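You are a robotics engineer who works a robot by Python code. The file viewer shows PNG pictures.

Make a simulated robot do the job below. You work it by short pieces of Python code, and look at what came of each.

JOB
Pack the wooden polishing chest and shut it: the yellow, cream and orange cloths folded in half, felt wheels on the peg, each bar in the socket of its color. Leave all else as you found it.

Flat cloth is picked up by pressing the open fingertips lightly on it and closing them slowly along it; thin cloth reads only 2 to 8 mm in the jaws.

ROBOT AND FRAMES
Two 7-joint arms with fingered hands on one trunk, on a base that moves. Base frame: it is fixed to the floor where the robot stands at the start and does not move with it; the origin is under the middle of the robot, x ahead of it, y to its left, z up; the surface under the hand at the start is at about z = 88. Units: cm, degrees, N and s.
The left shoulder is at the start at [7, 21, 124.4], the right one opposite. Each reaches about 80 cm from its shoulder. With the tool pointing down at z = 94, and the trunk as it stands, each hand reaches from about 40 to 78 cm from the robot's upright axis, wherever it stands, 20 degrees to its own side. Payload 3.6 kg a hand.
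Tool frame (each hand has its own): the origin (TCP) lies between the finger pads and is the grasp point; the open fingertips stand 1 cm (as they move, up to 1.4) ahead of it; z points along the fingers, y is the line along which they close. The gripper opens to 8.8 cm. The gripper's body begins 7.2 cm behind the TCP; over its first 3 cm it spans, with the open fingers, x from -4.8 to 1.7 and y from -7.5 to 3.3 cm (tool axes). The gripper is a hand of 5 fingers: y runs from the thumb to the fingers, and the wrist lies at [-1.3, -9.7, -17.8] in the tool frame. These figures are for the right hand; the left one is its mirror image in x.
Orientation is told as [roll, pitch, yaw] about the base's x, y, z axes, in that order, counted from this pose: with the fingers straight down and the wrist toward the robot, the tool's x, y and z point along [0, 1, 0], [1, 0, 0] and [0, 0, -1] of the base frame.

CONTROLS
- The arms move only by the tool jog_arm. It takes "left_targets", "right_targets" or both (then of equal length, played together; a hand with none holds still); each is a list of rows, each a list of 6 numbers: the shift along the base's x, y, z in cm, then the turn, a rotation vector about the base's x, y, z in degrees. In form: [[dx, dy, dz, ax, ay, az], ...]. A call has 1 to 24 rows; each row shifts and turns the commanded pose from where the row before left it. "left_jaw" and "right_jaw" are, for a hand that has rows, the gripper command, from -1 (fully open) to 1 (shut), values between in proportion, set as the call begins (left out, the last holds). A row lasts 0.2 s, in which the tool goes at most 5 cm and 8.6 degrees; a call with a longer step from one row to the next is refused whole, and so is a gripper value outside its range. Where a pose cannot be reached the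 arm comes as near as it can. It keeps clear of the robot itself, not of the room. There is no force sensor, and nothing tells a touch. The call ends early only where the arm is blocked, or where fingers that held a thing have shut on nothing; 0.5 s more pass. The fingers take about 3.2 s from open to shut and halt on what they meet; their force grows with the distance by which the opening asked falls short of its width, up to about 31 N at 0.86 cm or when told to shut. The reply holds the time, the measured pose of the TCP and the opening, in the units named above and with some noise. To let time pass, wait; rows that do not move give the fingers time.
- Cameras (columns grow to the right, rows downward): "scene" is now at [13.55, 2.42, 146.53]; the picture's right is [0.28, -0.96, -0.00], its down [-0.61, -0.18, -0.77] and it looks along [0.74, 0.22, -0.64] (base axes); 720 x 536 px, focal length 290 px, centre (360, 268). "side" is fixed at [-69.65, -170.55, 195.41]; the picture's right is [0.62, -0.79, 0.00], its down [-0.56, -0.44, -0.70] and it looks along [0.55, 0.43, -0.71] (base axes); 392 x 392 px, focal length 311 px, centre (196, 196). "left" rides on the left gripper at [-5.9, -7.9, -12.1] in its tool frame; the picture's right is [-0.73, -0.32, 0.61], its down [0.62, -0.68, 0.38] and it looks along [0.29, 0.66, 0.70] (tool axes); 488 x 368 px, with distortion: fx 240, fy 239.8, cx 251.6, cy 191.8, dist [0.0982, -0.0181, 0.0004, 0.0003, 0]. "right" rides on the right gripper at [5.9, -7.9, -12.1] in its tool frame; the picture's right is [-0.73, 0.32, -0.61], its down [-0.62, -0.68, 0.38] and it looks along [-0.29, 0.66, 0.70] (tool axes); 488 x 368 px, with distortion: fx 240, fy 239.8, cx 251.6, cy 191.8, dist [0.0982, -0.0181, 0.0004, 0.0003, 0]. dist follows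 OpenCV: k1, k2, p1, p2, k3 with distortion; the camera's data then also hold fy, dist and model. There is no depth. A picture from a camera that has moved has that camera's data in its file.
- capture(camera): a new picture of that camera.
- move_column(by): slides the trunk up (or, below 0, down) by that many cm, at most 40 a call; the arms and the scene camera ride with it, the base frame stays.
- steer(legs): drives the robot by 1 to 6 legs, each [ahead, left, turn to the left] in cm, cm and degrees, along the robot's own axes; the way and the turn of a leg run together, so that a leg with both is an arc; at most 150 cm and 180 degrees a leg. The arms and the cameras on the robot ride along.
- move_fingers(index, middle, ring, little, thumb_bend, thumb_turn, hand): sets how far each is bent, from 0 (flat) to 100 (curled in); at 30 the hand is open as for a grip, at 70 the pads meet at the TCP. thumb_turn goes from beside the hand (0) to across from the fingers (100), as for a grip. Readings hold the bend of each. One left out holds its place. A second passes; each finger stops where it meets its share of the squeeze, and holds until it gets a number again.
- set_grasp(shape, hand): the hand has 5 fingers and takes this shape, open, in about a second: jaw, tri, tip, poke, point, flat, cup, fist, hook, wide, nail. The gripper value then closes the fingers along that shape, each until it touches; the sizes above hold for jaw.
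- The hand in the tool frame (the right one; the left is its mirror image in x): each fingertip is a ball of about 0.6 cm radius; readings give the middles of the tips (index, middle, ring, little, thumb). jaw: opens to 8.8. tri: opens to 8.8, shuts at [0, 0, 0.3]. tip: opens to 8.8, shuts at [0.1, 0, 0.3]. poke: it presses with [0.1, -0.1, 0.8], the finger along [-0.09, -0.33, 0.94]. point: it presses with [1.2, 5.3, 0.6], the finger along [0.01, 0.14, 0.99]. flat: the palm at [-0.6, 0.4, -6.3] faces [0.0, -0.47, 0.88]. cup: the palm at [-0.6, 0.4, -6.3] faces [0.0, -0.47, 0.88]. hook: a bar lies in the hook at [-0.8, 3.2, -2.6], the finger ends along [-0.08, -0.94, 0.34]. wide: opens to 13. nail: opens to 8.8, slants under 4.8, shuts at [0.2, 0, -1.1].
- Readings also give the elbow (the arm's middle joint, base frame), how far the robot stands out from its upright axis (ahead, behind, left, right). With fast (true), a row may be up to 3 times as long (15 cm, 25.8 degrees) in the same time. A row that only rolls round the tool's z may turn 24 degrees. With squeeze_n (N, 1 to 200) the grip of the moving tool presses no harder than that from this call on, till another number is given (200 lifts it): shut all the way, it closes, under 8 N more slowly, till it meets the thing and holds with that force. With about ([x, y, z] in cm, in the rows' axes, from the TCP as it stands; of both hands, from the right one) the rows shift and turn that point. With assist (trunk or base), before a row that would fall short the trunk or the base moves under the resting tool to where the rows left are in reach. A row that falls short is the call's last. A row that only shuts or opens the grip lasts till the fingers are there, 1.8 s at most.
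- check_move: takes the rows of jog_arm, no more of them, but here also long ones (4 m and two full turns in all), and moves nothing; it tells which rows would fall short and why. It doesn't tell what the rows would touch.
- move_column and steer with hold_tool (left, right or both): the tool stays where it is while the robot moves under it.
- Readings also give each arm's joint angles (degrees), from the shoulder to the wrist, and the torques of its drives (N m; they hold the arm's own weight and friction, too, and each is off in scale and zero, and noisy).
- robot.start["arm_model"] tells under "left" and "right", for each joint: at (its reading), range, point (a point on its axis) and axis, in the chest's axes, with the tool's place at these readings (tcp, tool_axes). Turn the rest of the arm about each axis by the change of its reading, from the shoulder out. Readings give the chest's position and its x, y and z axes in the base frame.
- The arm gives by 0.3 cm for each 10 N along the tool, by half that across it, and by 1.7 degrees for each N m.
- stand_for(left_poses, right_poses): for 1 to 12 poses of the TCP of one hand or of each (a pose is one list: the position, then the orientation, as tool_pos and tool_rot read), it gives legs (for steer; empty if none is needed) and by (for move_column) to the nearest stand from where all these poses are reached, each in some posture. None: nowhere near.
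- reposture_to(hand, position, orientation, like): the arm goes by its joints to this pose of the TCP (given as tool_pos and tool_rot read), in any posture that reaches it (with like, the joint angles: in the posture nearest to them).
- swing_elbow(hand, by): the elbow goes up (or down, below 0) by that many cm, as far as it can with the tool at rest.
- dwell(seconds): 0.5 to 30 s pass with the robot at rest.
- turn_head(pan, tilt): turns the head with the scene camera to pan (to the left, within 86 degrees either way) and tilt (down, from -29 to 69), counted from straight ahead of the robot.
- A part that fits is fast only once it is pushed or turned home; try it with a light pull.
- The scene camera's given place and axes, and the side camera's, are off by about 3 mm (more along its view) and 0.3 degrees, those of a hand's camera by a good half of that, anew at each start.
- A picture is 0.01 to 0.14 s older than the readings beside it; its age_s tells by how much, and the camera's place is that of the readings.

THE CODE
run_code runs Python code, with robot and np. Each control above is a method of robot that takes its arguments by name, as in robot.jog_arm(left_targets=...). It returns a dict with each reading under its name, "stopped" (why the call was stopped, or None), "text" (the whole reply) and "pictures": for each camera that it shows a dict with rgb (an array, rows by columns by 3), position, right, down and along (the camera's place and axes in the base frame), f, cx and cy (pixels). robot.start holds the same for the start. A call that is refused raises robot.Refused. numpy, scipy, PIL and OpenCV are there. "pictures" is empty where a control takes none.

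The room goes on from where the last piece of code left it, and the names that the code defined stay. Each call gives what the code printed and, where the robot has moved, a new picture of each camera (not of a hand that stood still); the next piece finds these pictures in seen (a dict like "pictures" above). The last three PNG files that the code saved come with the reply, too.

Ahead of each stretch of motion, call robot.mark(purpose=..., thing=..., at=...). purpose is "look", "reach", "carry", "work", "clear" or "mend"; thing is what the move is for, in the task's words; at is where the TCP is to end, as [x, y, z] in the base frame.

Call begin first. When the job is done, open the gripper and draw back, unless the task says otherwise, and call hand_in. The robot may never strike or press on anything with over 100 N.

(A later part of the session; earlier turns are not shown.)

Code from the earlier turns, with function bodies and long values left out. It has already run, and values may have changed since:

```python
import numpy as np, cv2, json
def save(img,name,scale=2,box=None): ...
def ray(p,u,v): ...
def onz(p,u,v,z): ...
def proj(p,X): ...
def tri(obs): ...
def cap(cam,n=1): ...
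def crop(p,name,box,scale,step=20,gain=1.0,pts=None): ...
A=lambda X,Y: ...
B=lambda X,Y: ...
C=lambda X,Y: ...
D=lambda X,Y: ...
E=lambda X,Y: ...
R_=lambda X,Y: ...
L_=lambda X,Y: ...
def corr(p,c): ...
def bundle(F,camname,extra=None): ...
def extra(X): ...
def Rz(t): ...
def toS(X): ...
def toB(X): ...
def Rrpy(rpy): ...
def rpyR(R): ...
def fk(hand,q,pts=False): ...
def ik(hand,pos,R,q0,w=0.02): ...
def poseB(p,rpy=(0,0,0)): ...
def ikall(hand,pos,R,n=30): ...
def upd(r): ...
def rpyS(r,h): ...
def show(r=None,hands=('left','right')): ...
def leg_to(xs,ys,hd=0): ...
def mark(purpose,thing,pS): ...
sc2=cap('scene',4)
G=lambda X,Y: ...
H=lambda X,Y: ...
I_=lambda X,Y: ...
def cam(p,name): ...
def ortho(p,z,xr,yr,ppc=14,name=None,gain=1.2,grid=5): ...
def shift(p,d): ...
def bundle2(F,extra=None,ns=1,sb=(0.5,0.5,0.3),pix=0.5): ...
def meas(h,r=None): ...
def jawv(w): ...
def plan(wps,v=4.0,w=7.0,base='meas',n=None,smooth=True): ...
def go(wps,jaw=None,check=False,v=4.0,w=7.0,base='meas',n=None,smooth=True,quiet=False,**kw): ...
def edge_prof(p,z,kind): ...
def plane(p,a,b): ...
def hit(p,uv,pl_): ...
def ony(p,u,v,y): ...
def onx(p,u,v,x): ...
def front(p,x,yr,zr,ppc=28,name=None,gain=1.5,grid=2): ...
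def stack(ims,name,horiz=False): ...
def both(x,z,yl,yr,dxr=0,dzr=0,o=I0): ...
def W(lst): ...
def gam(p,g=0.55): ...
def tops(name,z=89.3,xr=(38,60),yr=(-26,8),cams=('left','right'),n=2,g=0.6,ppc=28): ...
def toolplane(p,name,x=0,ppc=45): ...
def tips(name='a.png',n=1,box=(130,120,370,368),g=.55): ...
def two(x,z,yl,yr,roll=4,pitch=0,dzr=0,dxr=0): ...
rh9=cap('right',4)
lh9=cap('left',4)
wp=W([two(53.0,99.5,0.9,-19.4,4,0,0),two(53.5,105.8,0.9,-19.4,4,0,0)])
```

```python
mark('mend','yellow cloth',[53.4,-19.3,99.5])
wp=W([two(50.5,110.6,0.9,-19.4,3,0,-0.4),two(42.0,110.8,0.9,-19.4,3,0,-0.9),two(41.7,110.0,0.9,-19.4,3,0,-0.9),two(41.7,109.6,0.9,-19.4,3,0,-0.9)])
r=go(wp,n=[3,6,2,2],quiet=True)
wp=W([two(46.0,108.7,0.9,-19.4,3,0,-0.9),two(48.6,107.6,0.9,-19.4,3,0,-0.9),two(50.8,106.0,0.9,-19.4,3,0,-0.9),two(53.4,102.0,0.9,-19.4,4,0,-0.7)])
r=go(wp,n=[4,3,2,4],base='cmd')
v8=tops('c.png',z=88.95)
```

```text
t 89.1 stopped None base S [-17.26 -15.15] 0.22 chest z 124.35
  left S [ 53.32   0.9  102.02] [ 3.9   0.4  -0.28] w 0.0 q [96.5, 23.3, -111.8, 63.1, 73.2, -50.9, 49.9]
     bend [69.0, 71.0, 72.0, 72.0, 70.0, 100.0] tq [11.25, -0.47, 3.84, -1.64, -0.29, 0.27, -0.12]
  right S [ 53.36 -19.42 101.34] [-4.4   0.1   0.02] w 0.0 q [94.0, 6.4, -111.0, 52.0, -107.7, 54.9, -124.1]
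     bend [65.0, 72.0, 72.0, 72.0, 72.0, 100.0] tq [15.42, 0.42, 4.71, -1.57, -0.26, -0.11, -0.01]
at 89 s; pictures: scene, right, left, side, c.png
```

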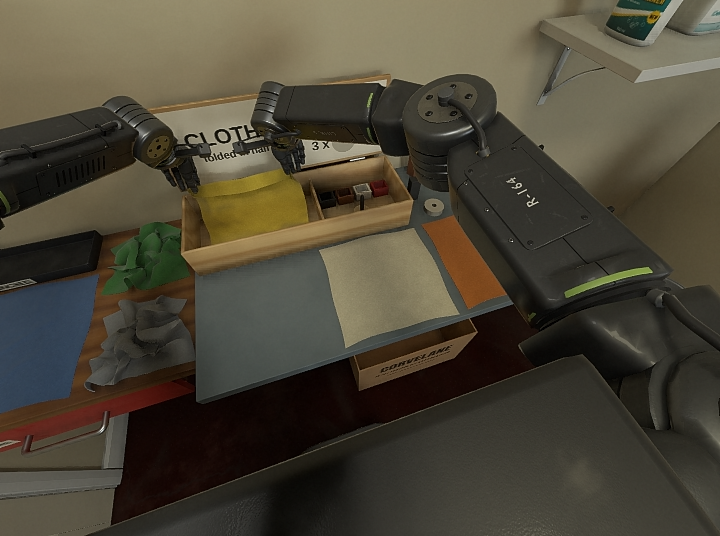

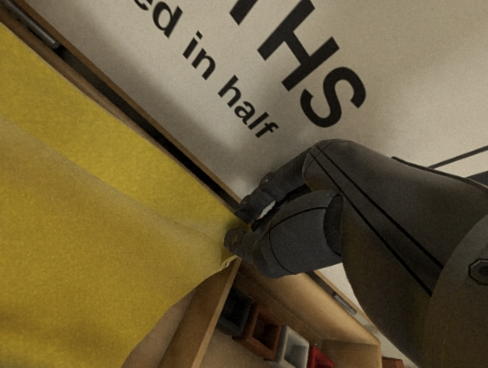

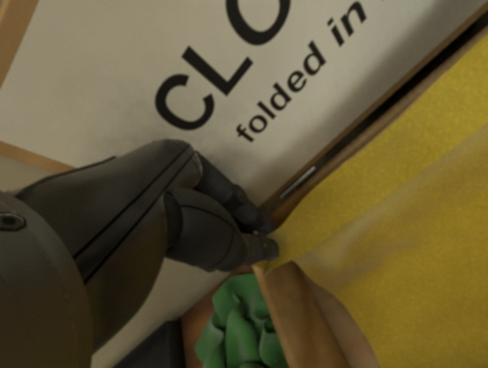

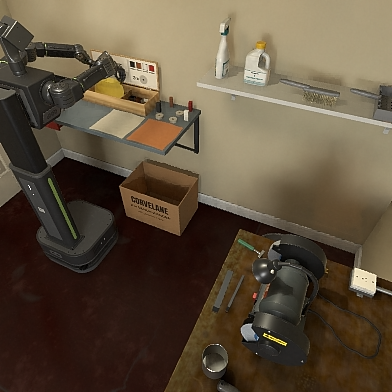

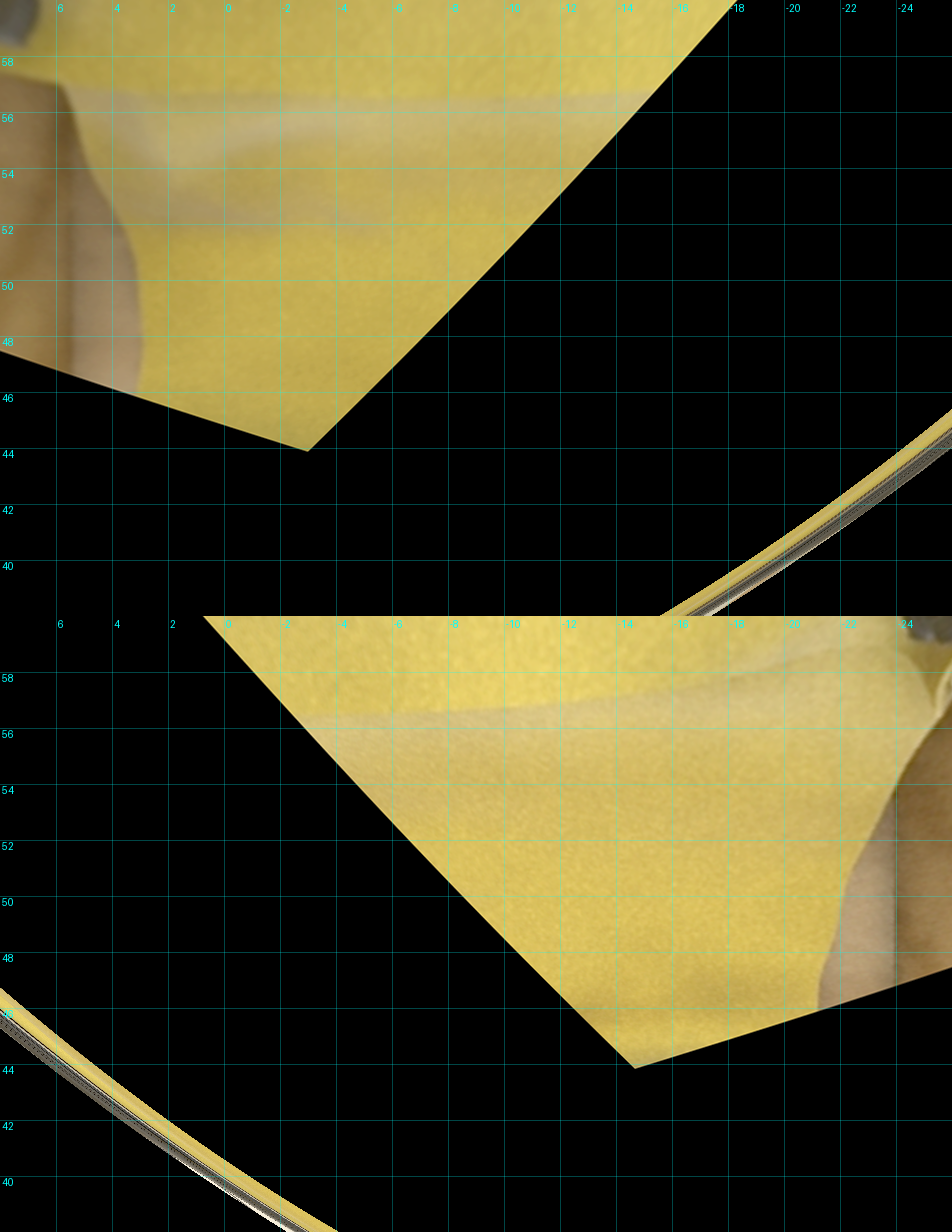

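```python
mark('work','yellow cloth',[46.3,-19.3,91])
wp=W([two(53.3,96.8,0.8,-19.3,5,0,0),two(49.5,95.0,0.7,-19.3,5,0,0)])
r=go(wp,n=[4,4])
v8=tops('c.png',z=88.95)
```

```text
t 91.3 stopped None base S [-17.26 -15.15] 0.22 chest z 124.34
  left S [49.5  0.7 95. ] [ 5.1  -0.2   0.32] w 0.0 q [92.8, 26.2, -117.2, 74.2, 59.8, -48.3, 66.7]
     bend [69.0, 71.0, 72.0, 72.0, 70.0, 100.0] tq [10.78, -0.48, 4.34, -1.59, -0.3, 0.07, -0.04]
  right S [ 49.5  -19.24  95.02] [-4.9   0.3  -0.48] w 0.0 q [91.0, 9.5, -115.8, 64.0, -117.1, 53.4, -109.0]
     bend [65.0, 72.0, 72.0, 72.0, 72.0, 100.0] tq [14.36, -0.01, 5.15, -1.52, -0.28, -0.03, -0.02]
at 92 s; pictures: scene, right, left, side, c.png
```

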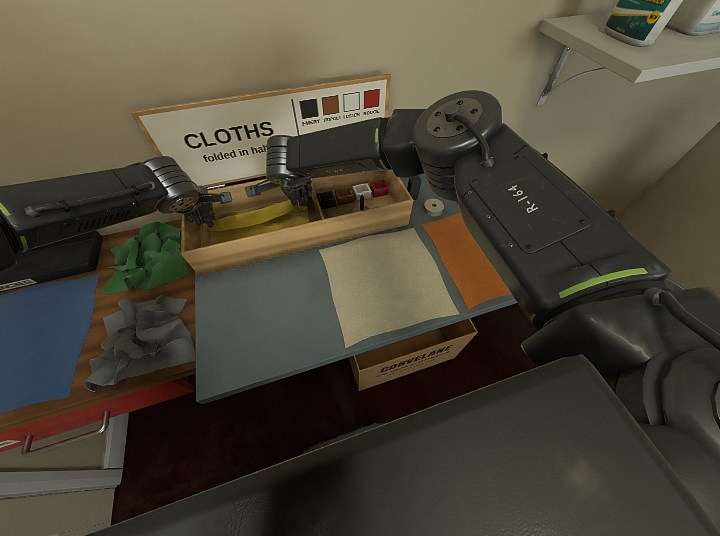

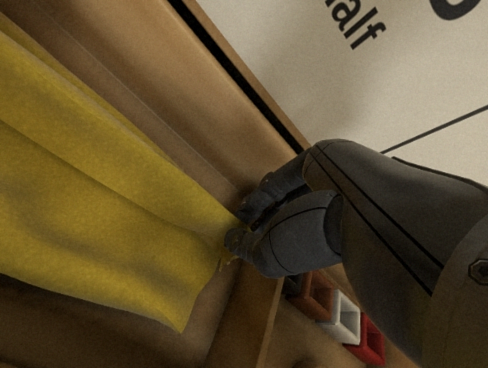

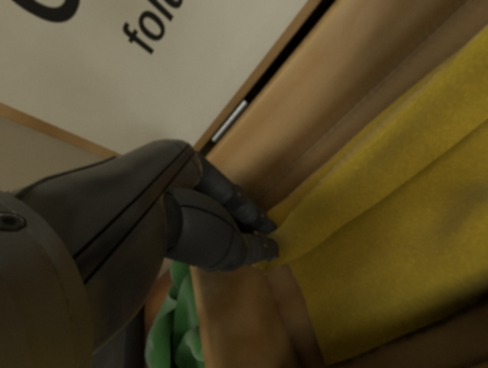

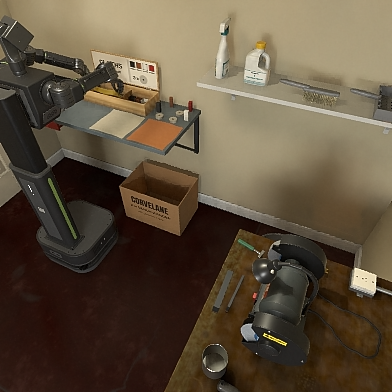

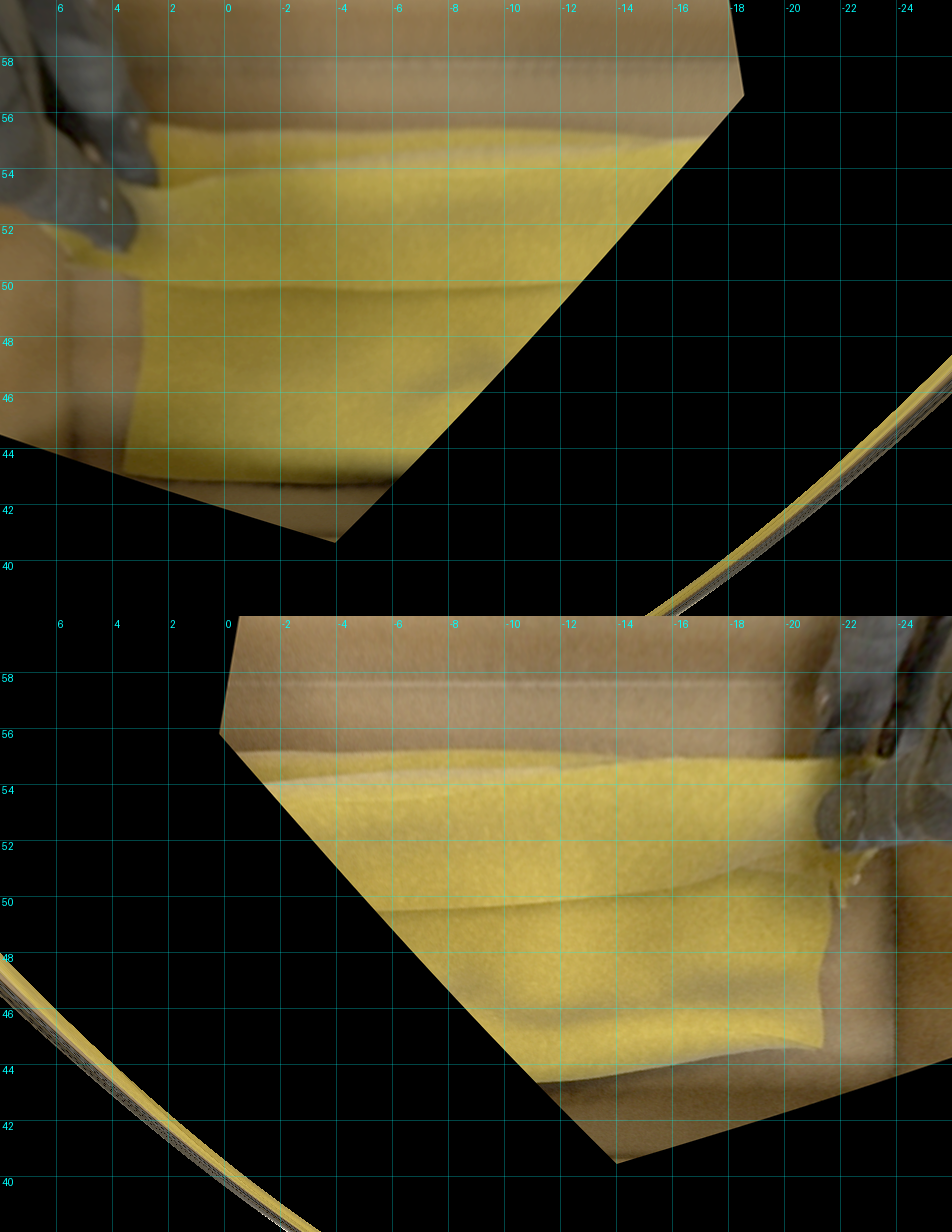

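```python
wp=W([two(45.6,92.6,0.9,-19.3,7,0,0,1.3),two(45.8,91.6,0.9,-19.3,7,0,0,1.3),two(46.4,90.5,0.9,-19.3,7,0,0.1,1.3)])
r=go(wp,n=[5,2,2])
mark('clear','yellow cloth',[47.7,-19.3,90.5])
wp=W([two(46.4,90.35,0.9,-19.3,7,0,0.1,1.3)]*2)
r=go(wp,n=[1,6],jaw=jawv(3.6),base='cmd')
print(r['left_fingertips'],r['right_fingertips'])
```

```text
t 94.2 stopped None base S [-17.26 -15.15] 0.22 chest z 124.29
  left S [46.41  0.86 90.54] [ 7.    0.   -0.18] w 0.0 q [90.4, 27.0, -121.2, 79.8, 51.3, -48.3, 76.1]
     bend [69.0, 71.0, 72.0, 72.0, 70.0, 100.0] tq [10.65, 0.55, 3.69, -0.88, -0.38, 0.03, -0.06]
  right S [ 47.66 -19.39  90.61] [-6.8   0.1   0.12] w 0.0 q [87.6, 9.0, -118.8, 65.9, -123.1, 52.8, -103.1]
     bend [65.0, 72.0, 72.0, 72.0, 72.0, 100.0] tq [14.36, 0.83, 4.55, -0.96, -0.4, -0.03, 0.04]
t 95.7 stopped None base S [-17.26 -15.15] 0.22 chest z 124.3
  left S [46.41  0.86 90.35] [ 7.    0.   -0.18] w 3.47 q [90.2, 27.0, -121.2, 79.7, 51.1, -48.3, 76.2]
     bend [53.0, 54.0, 54.0, 54.0, 54.0, 100.0] tq [10.67, 0.14, 4.03, -0.9, -0.37, 0.0, -0.04]
  right S [ 47.68 -19.39  90.44] [-6.8   0.    0.02] w 3.59 q [87.4, 8.9, -118.9, 65.8, -123.3, 52.7, -103.0]
     bend [53.0, 54.0, 54.0, 54.0, 54.0, 100.0] tq [14.49, 0.38, 4.76, -1.14, -0.35, -0.03, 0.01]
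[[-0.42, 2.47, 0.36], [0.89, 2.42, 0.38], [2.3, 2.45, 0.04], [3.61, 2.59, -0.98], [-0.02, -2.52, 0.28]] [[0.52, 2.4, 0.43], [-0.97, 2.4, 0.34], [-2.26, 2.36, 0.01], [-3.66, 2.56, -1.03], [0.0, -2.43, 0.28]]
at 96 s; pictures: scene, right, left, side
```

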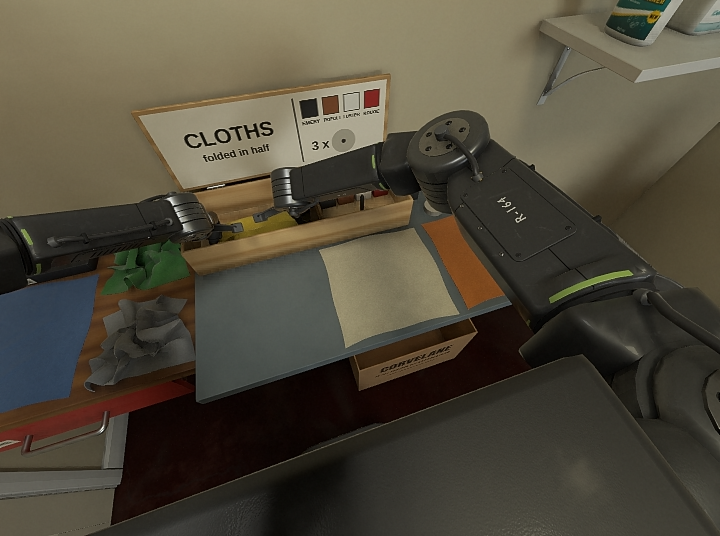

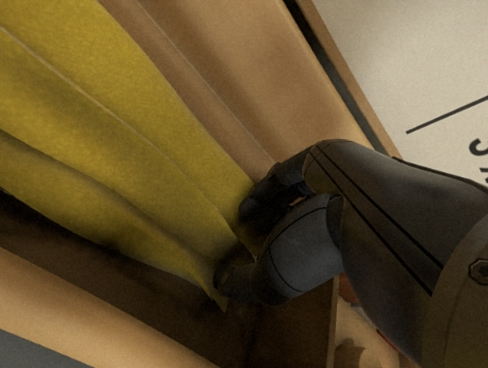

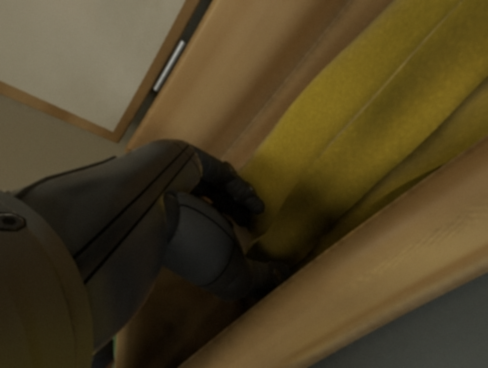

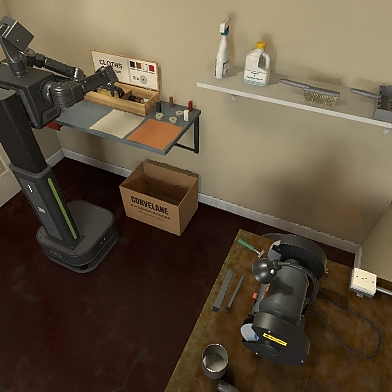

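```python
rh9=cap('right',4); lh9=cap('left',4)
crop(gam(rh9,.5),'a.png',(0,0,320,340),3.5,20,1.2)
crop(gam(lh9,.5),'b.png',(190,0,488,330),3.5,20,1.2)
v8=tops('c.png',z=89.3,g=.5)
```

```text
at 96 s; pictures: a.png, b.png, c.png
```

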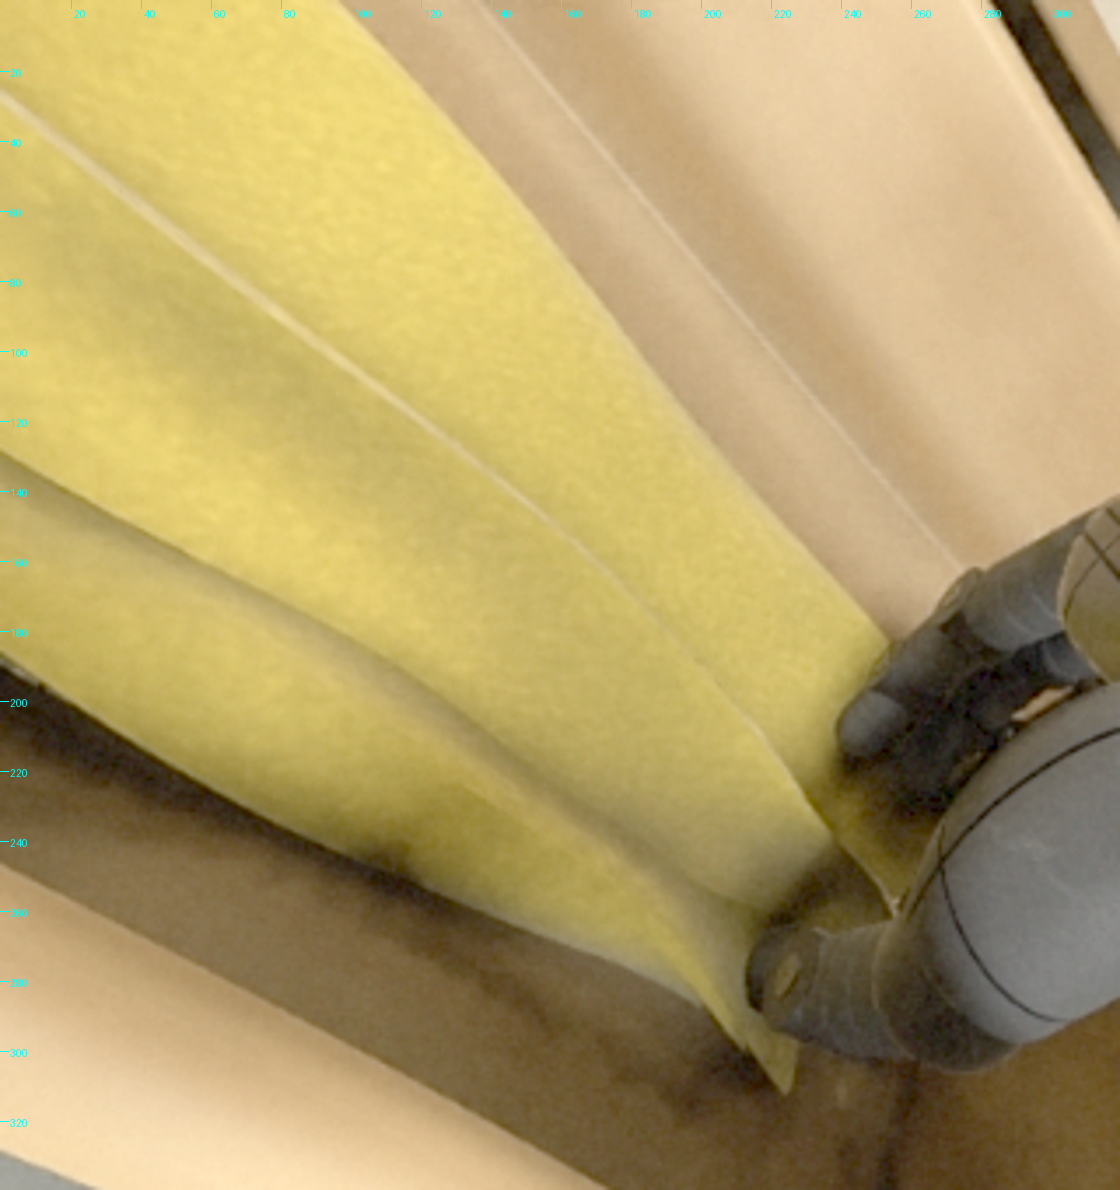

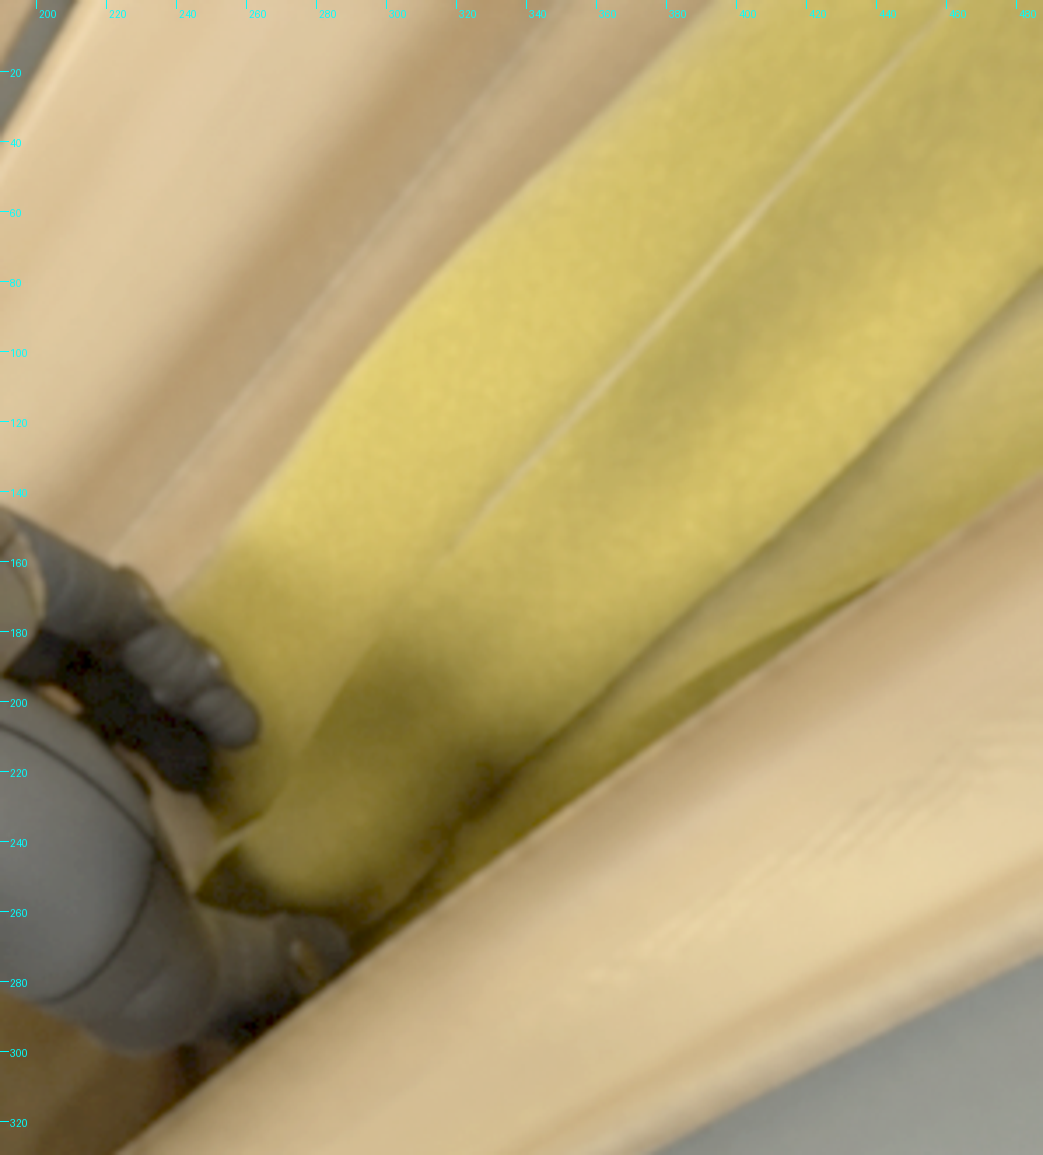

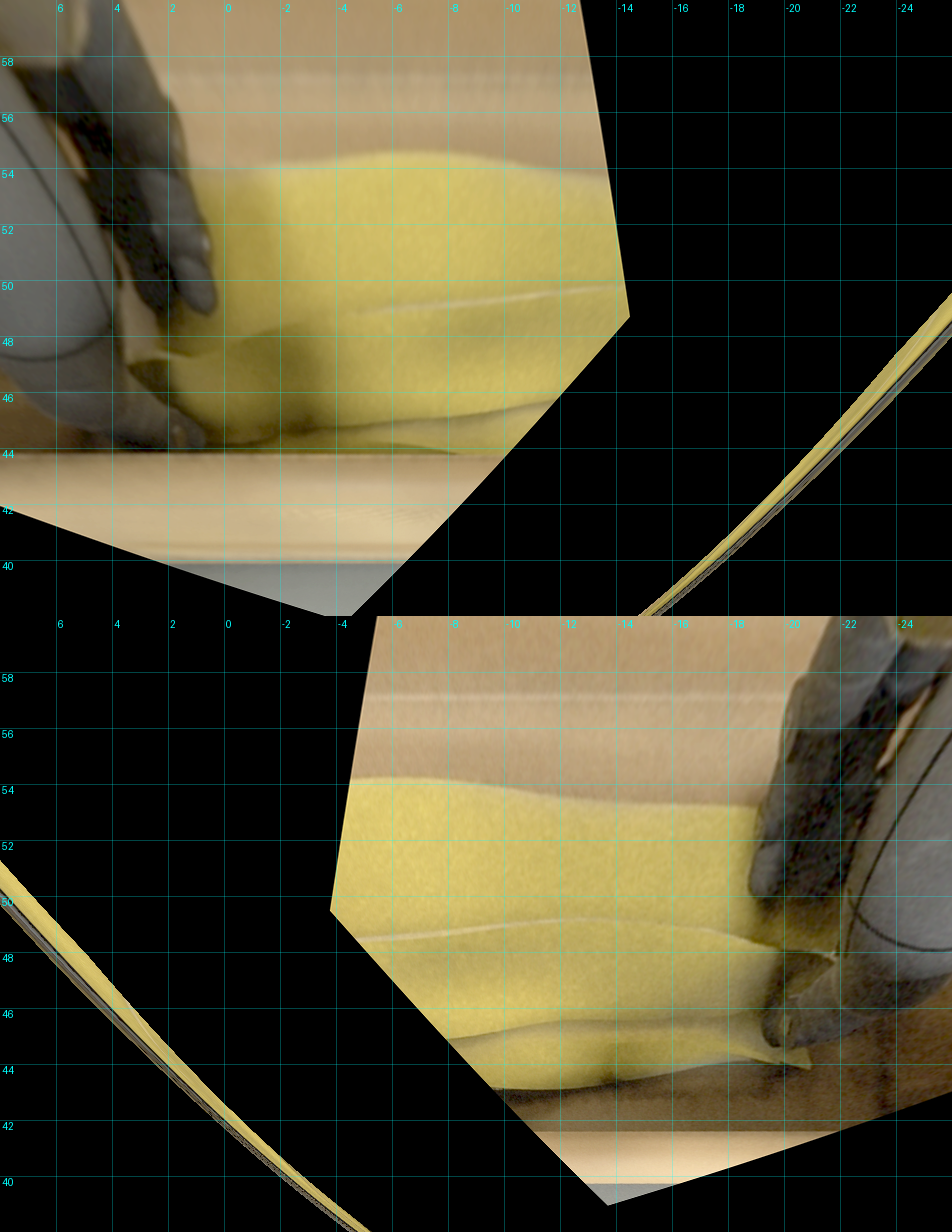

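```python
mark('clear','yellow cloth',[47,-19.3,101])
wp=W([two(46.5,94,0.8,-19.3,7,0,0,1.2),two(47,101,0.0,-18.5,0,0,0,0)])
r=go(wp,n=[3,3])
v9=tops('c.png',z=89.3,g=.6,n=3)
sc9=cap('scene',4)
crop(gam(sc9,.7),'b.png',(180,170,330,260),9,10,1.1)
```

```text
t 97.5 stopped None base S [-17.26 -15.15] 0.22 chest z 124.36
  left S [ 47.02   0.05 101.02] [ 0.1  -0.   -0.18] w 3.47 q [100.8, 32.5, -116.3, 85.8, 64.7, -50.4, 67.8]
     bend [53.0, 54.0, 54.0, 54.0, 54.0, 100.0] tq [10.26, -0.01, 4.63, -1.39, -0.35, 0.15, -0.04]
  right S [ 46.99 -18.49 101.01] [-0.2  -0.2   0.02] w 3.59 q [98.0, 16.1, -112.7, 77.9, -116.0, 56.7, -104.5]
     bend [53.0, 54.0, 54.0, 54.0, 54.0, 100.0] tq [14.45, 0.35, 5.81, -1.42, -0.3, -0.02, -0.03]
at 97 s; pictures: scene, right, left, side, c.png, b.png
```

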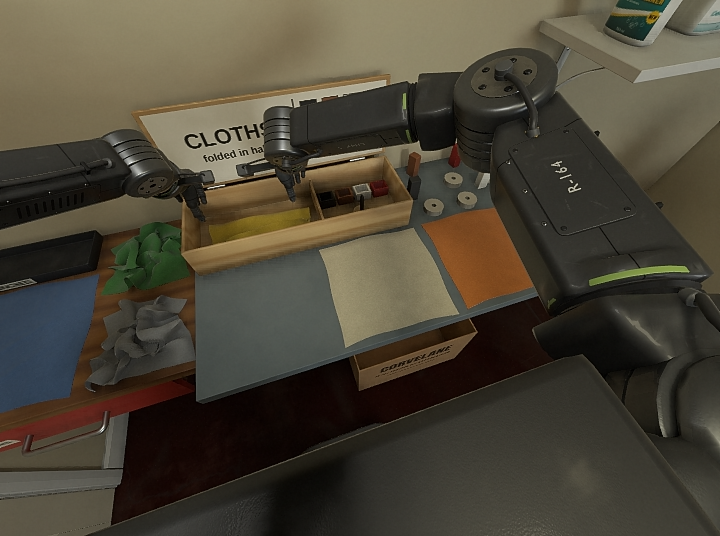

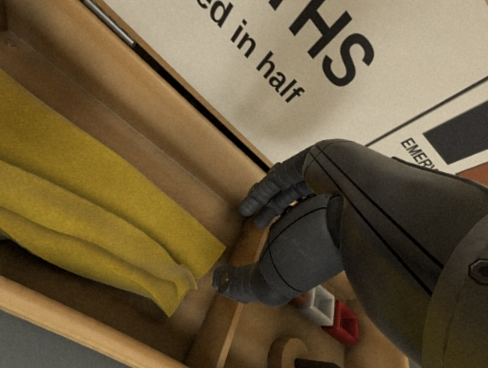

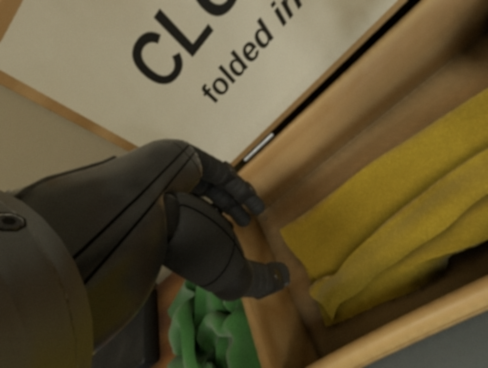

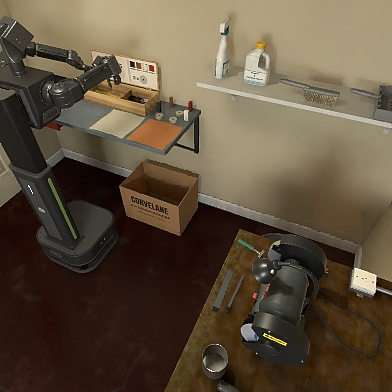

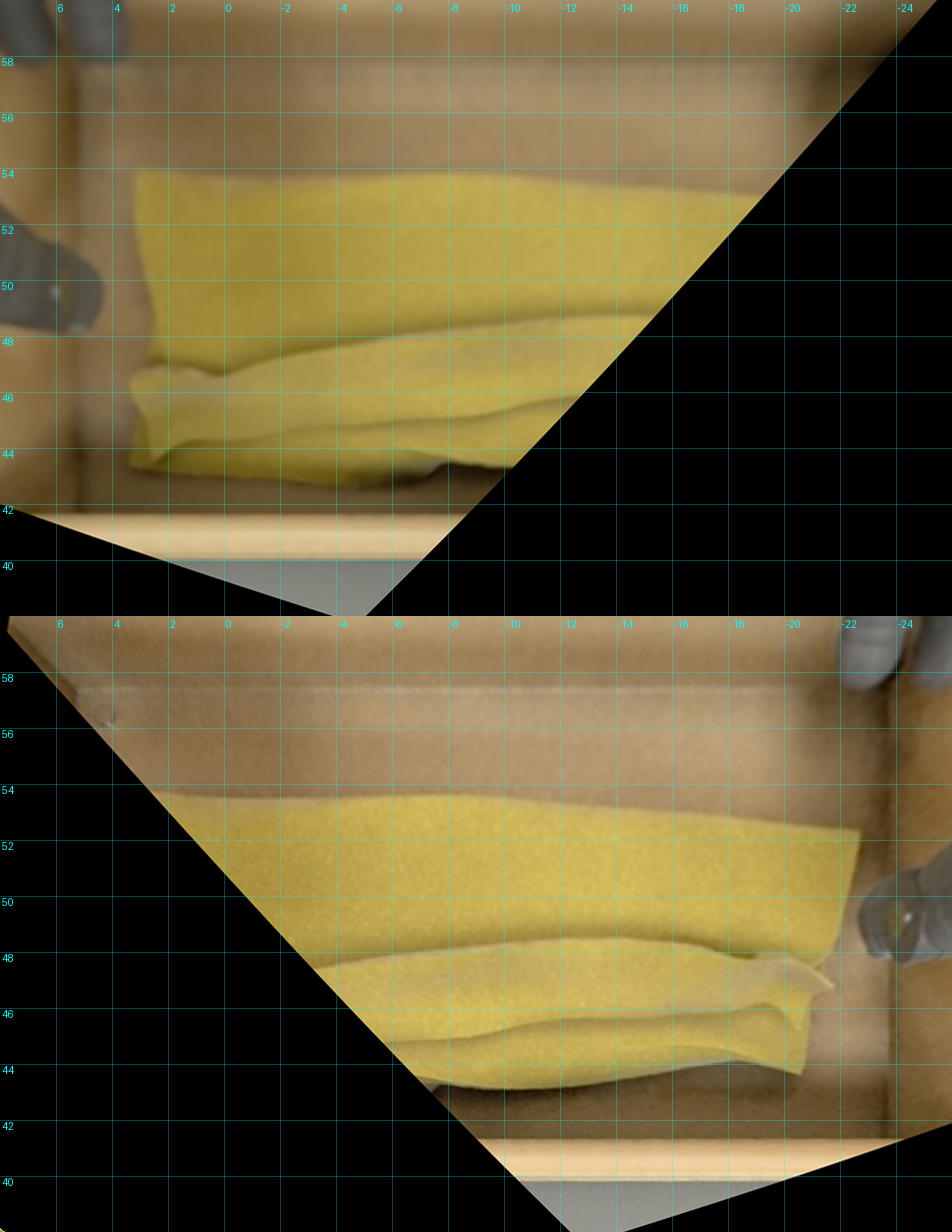

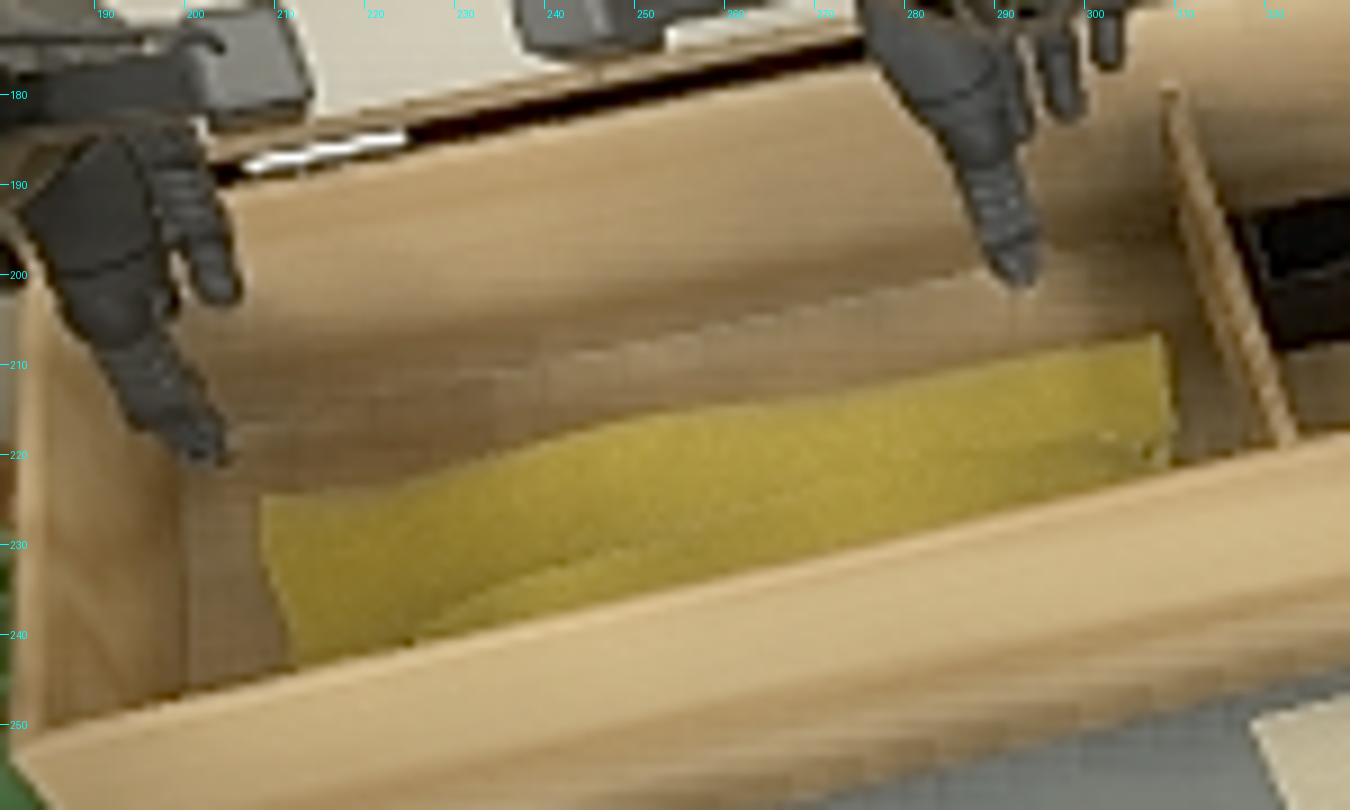

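```python
mark('work','yellow cloth',[48.7,-17.8,90.0])
wp=W([two(47.35,92.5,-0.5,-17.8,0,0,0,1.35),two(47.35,89.95,-0.5,-17.8,0,0,0,1.35)])
r=go(wp,n=[4,3])
wp=W([two(48.4,89.95,-0.5,-17.8,0,0,0,0.9),two(48.4,89.95,-0.5,-17.8,0,0,0,0.9)])
r=go(wp,n=[6,1],jaw=jawv(7.2),base='cmd')
print(r['left_fingertips'],r['right_fingertips'])
v8=tops('c.png',z=89.3,g=.5)
```

```text
t 99.3 stopped None base S [-17.26 -15.15] 0.22 chest z 124.32
  left S [47.35 -0.54 90.06] [ 0.    0.   -0.08] w 3.51 q [87.9, 27.3, -118.4, 76.4, 53.6, -42.3, 75.1]
     bend [53.0, 54.0, 54.0, 54.0, 54.0, 100.0] tq [9.24, -0.19, 3.34, -0.51, -0.12, 0.02, -0.02]
  right S [ 48.77 -17.8   90.06] [ 0.3  -0.1   0.12] w 3.59 q [84.9, 9.0, -115.9, 61.9, -122.2, 46.7, -103.9]
     bend [53.0, 54.0, 54.0, 54.0, 53.0, 100.0] tq [13.59, -0.16, 4.35, -1.21, -0.24, -0.06, -0.05]
t 101.3 stopped None base S [-17.26 -15.15] 0.22 chest z 124.31
  left S [48.39 -0.49 90.01] [ 0.   -0.1  -0.08] w 6.75 q [87.3, 26.0, -118.0, 72.9, 55.6, -41.2, 72.4]
     bend [42.0, 37.0, 43.0, 43.0, 40.0, 99.0] tq [9.48, 0.27, 2.98, -0.11, -0.03, -0.1, -0.03]
  right S [ 49.31 -17.78  89.94] [0.2  0.1  0.12] w 6.94 q [84.3, 8.1, -115.5, 59.2, -120.7, 46.1, -106.2]
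     bend [37.0, 38.0, 38.0, 37.0, 40.0, 98.0] tq [14.75, 0.47, 4.45, -0.85, -0.34, -0.1, 0.01]
[[-0.53, 3.71, 0.41], [0.85, 4.19, 0.27], [2.37, 3.59, -0.02], [3.61, 3.72, -1.08], [-0.06, -3.37, 0.49]] [[0.54, 4.19, 0.39], [-0.96, 4.13, 0.24], [-2.32, 4.22, 0.08], [-3.71, 4.3, -1.28], [0.07, -4.07, 0.26]]
at 101 s; pictures: scene, right, left, side, c.png
```

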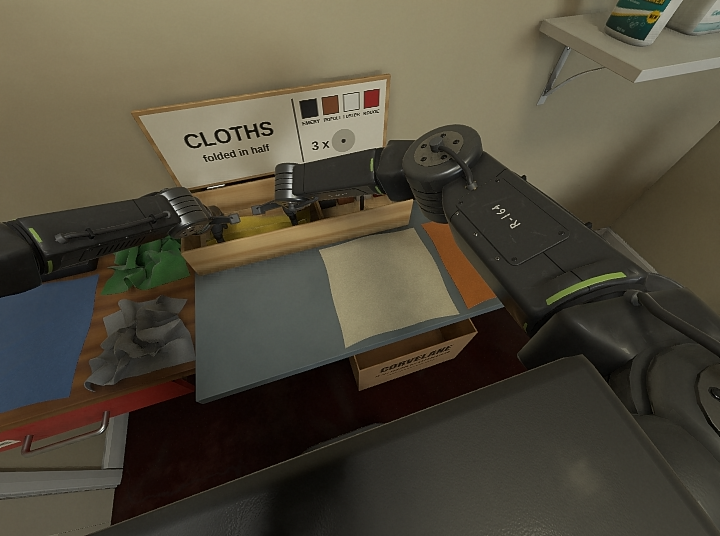

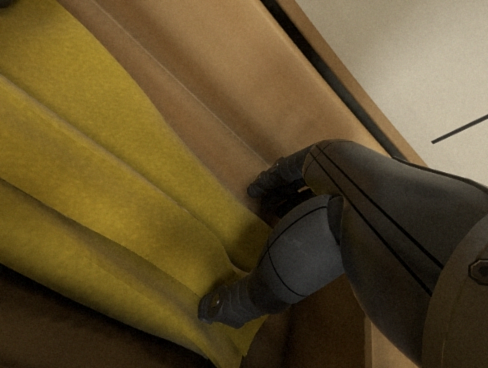

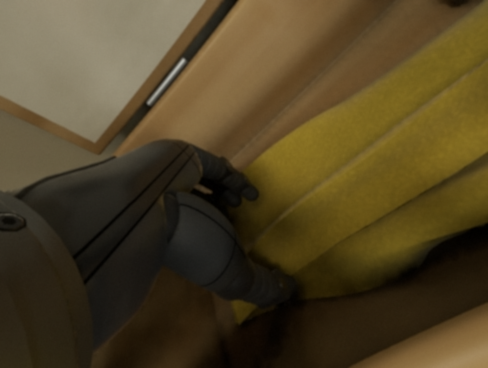

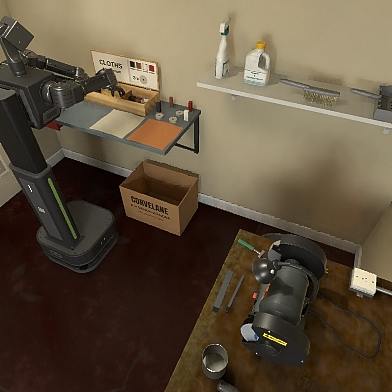

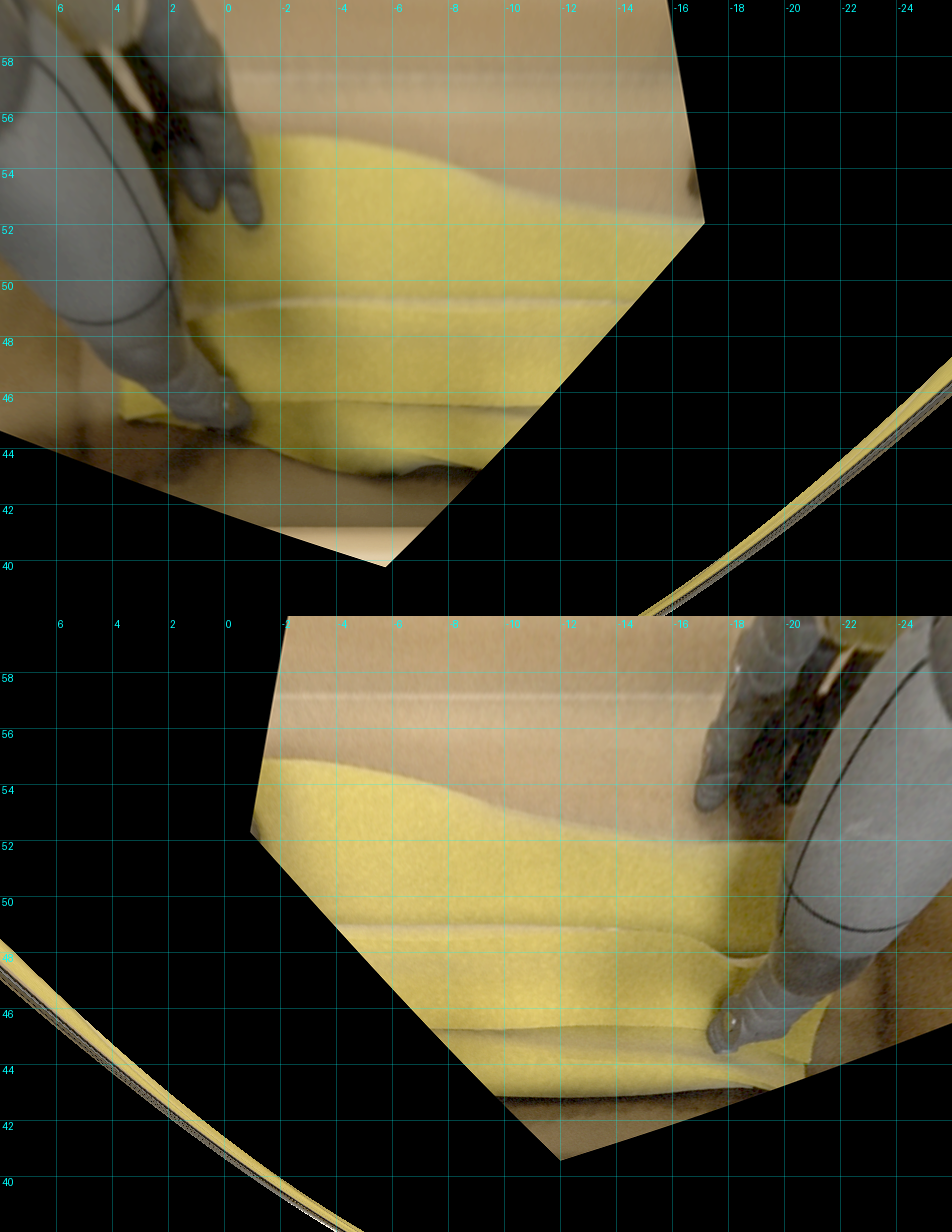

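```python
mark('clear','yellow cloth',[47,-18.5,101.5])
wp=W([two(48.4,94,-0.5,-17.8,0,0,0,0.9),two(47,101.5,-1,-18.5,0,0,0,0)])
r=go(wp,n=[3,3])
v9=tops('c.png',z=89.3,g=.6,n=3)
sc9=cap('scene',4)
im,X,Y=ortho(cam(sc2,'scene'),88.2,(8,44),(-78,12),15,'a.png')
for n,yr in (('cr',(-47.3,-20.2)),('or',(-74.2,-47.6))):
    m=(im[...,0].astype(int)-im[...,2]>12)&(X<39.7)&(X>12.9)&(Y>yr[0])&(Y<yr[1])
    print(n,X[m].mean(),Y[m].mean(),m.sum()/225)
    for dy in (-8.6,0,8.6):
        mm=m&(np.abs(Y-(Y[m].mean()+dy))<1); print('   ',dy,X[mm].min().round(1),X[mm].max().round(1),X[mm].mean().round(2))
```

```text
t 103.2 stopped None base S [-17.26 -15.15] 0.22 chest z 124.35
  left S [ 47.03  -1.03 101.39] [0.   0.   0.32] w 7.06 q [101.3, 31.1, -116.4, 85.8, 64.9, -51.3, 69.4]
     bend [37.0, 37.0, 38.0, 37.0, 39.0, 98.0] tq [10.7, -0.03, 4.48, -0.87, -0.38, 0.05, 0.02]
  right S [ 47.05 -18.51 101.51] [-0.2   0.    0.12] w 7.06 q [99.3, 15.9, -113.8, 78.0, -114.3, 56.2, -104.7]
     bend [37.0, 38.0, 38.0, 37.0, 39.0, 98.0] tq [14.68, 0.28, 5.48, -1.05, -0.41, -0.03, 0.04]
cr 26.800190130859388 -33.700450921599916 637.3777777777777
    -8.6 13.8 39.0 26.44
    0 14.2 39.7 26.97
    8.6 14.4 39.4 26.88
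or 26.834521081859624 -61.04035573879419 657.5777777777778
    -8.6 13.6 39.2 26.46
    0 14.1 39.7 26.9
    8.6 14.3 39.6 26.96
at 103 s; pictures: scene, right, left, side, c.png, a.png
```

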